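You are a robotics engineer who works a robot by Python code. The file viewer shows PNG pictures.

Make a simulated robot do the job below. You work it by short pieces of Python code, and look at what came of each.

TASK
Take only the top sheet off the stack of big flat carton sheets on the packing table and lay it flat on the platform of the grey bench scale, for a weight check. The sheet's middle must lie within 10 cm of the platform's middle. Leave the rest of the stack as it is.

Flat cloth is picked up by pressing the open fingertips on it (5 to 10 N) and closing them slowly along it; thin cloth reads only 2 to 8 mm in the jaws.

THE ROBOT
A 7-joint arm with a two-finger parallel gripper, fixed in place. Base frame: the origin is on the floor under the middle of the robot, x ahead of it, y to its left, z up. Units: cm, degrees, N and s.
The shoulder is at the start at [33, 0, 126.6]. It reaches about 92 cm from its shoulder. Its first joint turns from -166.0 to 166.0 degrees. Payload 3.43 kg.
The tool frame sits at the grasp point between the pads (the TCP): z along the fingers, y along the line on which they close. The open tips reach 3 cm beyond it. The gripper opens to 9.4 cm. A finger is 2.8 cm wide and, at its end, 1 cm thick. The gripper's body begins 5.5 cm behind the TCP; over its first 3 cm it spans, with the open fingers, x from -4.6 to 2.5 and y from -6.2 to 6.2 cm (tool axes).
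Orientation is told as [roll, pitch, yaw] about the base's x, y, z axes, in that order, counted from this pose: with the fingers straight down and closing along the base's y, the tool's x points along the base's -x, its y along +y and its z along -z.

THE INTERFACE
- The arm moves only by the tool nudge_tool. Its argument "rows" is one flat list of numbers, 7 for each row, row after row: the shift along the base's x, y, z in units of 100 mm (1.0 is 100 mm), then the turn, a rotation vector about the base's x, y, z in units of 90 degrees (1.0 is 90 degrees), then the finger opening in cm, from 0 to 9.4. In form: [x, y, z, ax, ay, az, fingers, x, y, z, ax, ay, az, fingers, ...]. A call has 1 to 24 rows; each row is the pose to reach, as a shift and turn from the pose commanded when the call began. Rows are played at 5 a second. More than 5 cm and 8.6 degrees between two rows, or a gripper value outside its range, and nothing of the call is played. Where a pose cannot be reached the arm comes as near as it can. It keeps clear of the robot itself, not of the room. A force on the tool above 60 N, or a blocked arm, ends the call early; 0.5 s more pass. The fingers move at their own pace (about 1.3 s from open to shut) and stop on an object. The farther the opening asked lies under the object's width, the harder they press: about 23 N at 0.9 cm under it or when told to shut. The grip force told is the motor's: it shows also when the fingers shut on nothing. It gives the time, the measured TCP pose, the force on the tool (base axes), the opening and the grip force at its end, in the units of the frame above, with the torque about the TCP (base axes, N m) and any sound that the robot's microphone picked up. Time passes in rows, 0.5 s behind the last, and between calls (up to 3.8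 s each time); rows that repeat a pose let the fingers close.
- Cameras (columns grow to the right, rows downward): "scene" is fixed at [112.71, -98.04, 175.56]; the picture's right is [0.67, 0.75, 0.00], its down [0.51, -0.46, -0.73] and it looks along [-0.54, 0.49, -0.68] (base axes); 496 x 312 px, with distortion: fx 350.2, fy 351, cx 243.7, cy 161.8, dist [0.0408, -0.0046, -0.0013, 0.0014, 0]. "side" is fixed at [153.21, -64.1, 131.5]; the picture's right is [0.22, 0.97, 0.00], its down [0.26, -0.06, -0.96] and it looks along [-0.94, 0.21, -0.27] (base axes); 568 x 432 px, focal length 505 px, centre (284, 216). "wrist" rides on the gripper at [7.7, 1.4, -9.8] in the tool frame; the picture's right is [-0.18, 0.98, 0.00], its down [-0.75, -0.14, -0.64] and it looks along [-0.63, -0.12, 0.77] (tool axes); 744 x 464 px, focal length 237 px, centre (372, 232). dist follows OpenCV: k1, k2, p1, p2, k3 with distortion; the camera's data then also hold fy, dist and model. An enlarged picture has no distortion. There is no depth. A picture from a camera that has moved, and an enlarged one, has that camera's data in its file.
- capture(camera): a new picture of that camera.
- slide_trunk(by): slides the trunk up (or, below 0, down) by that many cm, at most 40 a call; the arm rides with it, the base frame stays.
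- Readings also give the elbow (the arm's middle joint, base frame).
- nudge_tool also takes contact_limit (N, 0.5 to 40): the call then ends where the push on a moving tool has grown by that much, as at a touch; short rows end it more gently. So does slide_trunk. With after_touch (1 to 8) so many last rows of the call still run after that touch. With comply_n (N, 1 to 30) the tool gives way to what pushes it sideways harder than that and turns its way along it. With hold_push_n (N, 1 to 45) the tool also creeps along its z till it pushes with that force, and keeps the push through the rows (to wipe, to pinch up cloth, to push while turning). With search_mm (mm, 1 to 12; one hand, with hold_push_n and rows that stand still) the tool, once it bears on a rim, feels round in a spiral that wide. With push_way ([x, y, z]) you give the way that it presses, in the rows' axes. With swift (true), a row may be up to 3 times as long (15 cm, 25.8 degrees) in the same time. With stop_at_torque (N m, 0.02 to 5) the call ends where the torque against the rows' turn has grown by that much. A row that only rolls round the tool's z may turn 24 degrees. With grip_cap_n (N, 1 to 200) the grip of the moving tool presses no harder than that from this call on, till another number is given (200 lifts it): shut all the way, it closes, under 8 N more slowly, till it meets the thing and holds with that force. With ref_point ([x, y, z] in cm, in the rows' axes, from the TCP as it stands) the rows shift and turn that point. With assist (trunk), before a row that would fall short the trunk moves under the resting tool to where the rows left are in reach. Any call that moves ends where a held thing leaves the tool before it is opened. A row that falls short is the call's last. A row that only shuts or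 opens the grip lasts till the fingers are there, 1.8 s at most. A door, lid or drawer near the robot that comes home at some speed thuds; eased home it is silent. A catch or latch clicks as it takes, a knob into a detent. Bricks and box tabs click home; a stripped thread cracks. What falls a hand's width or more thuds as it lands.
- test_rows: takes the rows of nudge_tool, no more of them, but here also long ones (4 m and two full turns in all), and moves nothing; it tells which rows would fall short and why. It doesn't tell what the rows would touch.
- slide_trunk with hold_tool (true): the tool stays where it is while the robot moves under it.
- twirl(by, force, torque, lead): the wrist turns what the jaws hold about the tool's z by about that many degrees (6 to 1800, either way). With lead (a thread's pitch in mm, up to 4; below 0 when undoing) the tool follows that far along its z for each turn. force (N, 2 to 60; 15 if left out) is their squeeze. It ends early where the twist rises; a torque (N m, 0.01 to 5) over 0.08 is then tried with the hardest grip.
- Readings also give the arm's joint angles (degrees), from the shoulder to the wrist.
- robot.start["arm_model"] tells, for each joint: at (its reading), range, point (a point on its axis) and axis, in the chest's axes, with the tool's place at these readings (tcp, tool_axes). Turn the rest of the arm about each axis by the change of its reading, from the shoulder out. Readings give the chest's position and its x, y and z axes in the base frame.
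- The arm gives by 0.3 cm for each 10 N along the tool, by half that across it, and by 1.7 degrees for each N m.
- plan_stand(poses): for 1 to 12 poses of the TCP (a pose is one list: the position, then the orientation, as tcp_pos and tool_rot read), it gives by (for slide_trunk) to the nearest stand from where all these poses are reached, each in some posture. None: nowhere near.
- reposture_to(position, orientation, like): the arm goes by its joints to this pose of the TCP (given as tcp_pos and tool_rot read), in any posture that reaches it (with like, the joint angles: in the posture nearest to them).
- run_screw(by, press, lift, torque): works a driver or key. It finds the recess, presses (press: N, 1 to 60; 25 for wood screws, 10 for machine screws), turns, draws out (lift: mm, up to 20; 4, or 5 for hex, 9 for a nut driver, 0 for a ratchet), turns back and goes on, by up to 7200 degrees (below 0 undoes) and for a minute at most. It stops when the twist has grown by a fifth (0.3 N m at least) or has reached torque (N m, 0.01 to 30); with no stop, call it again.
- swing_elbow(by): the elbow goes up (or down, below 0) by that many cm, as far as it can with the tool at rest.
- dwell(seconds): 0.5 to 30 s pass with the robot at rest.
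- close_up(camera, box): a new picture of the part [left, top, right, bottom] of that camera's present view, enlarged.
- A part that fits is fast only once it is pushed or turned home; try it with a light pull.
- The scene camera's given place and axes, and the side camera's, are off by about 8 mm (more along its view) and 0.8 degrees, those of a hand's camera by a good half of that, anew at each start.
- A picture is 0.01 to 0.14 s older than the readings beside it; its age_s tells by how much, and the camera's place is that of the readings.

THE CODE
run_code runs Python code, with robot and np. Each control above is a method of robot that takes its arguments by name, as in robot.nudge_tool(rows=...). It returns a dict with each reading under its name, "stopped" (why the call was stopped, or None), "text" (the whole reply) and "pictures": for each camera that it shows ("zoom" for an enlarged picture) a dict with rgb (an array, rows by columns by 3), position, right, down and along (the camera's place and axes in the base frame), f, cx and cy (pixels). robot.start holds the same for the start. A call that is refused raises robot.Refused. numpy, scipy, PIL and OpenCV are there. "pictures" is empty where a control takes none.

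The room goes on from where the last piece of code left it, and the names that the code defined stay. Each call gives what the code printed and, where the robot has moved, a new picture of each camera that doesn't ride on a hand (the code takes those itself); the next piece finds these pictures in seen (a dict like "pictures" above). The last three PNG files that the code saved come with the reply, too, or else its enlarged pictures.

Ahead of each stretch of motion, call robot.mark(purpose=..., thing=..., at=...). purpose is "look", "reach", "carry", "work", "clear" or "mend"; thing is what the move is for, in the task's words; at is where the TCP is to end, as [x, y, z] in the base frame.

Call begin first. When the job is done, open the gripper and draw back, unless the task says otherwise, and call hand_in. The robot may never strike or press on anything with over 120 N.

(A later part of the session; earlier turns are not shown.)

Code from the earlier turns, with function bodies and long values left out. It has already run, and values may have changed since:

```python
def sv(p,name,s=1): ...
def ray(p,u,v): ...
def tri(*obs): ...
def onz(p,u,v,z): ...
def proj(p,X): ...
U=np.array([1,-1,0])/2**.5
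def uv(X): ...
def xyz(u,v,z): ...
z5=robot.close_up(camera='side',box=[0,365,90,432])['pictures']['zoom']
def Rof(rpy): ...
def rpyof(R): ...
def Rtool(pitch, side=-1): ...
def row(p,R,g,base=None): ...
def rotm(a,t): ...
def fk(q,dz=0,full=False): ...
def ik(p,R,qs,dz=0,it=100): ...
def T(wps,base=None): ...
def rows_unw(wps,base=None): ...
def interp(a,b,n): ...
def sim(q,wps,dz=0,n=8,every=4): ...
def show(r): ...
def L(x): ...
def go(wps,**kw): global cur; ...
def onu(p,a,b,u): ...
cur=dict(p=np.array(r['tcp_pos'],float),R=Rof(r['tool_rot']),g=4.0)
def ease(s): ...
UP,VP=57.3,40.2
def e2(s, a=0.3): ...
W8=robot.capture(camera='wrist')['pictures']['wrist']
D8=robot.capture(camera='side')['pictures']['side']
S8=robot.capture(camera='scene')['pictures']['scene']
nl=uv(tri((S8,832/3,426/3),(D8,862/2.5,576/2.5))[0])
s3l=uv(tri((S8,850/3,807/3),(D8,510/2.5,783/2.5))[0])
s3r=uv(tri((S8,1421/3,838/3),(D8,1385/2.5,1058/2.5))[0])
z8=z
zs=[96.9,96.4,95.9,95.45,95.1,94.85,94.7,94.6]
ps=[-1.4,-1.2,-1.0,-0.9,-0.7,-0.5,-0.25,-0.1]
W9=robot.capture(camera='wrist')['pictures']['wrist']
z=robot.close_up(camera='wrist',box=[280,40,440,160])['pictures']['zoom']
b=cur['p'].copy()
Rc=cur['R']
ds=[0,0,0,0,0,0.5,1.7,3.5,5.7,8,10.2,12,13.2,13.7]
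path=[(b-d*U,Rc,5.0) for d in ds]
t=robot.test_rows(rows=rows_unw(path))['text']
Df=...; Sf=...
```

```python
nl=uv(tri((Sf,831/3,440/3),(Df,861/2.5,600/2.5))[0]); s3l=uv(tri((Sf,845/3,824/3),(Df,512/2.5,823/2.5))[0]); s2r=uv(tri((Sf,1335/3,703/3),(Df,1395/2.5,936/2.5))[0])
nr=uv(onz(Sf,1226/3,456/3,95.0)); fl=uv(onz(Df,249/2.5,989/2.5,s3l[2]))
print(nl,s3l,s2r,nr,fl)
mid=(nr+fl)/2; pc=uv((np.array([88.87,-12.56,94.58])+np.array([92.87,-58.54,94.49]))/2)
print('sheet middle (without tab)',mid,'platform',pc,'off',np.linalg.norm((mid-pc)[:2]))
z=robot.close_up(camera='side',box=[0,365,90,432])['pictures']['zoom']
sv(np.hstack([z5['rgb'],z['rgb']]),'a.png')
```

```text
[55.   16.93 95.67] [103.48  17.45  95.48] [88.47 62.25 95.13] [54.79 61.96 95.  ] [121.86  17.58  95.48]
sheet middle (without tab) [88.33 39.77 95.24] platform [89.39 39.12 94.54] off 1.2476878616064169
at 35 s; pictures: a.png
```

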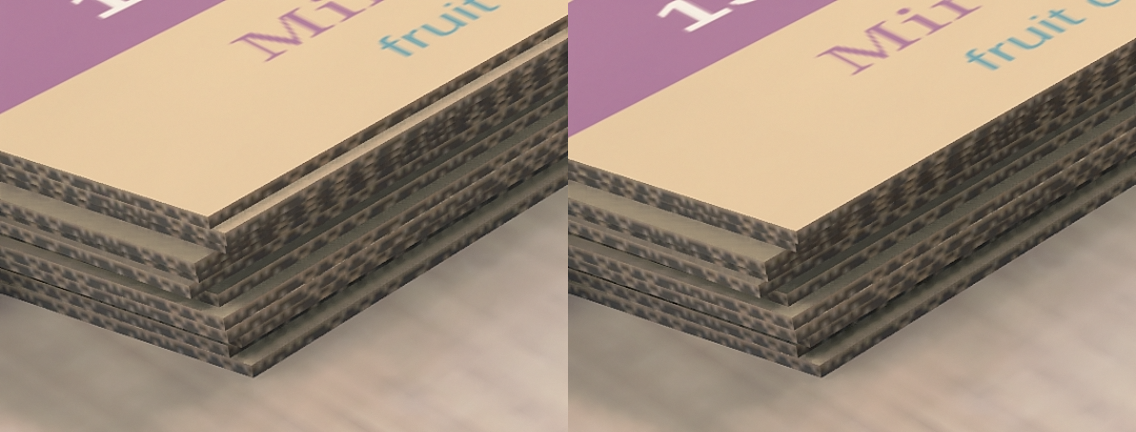

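Request:
hand_in()

```text
Handed in.
```

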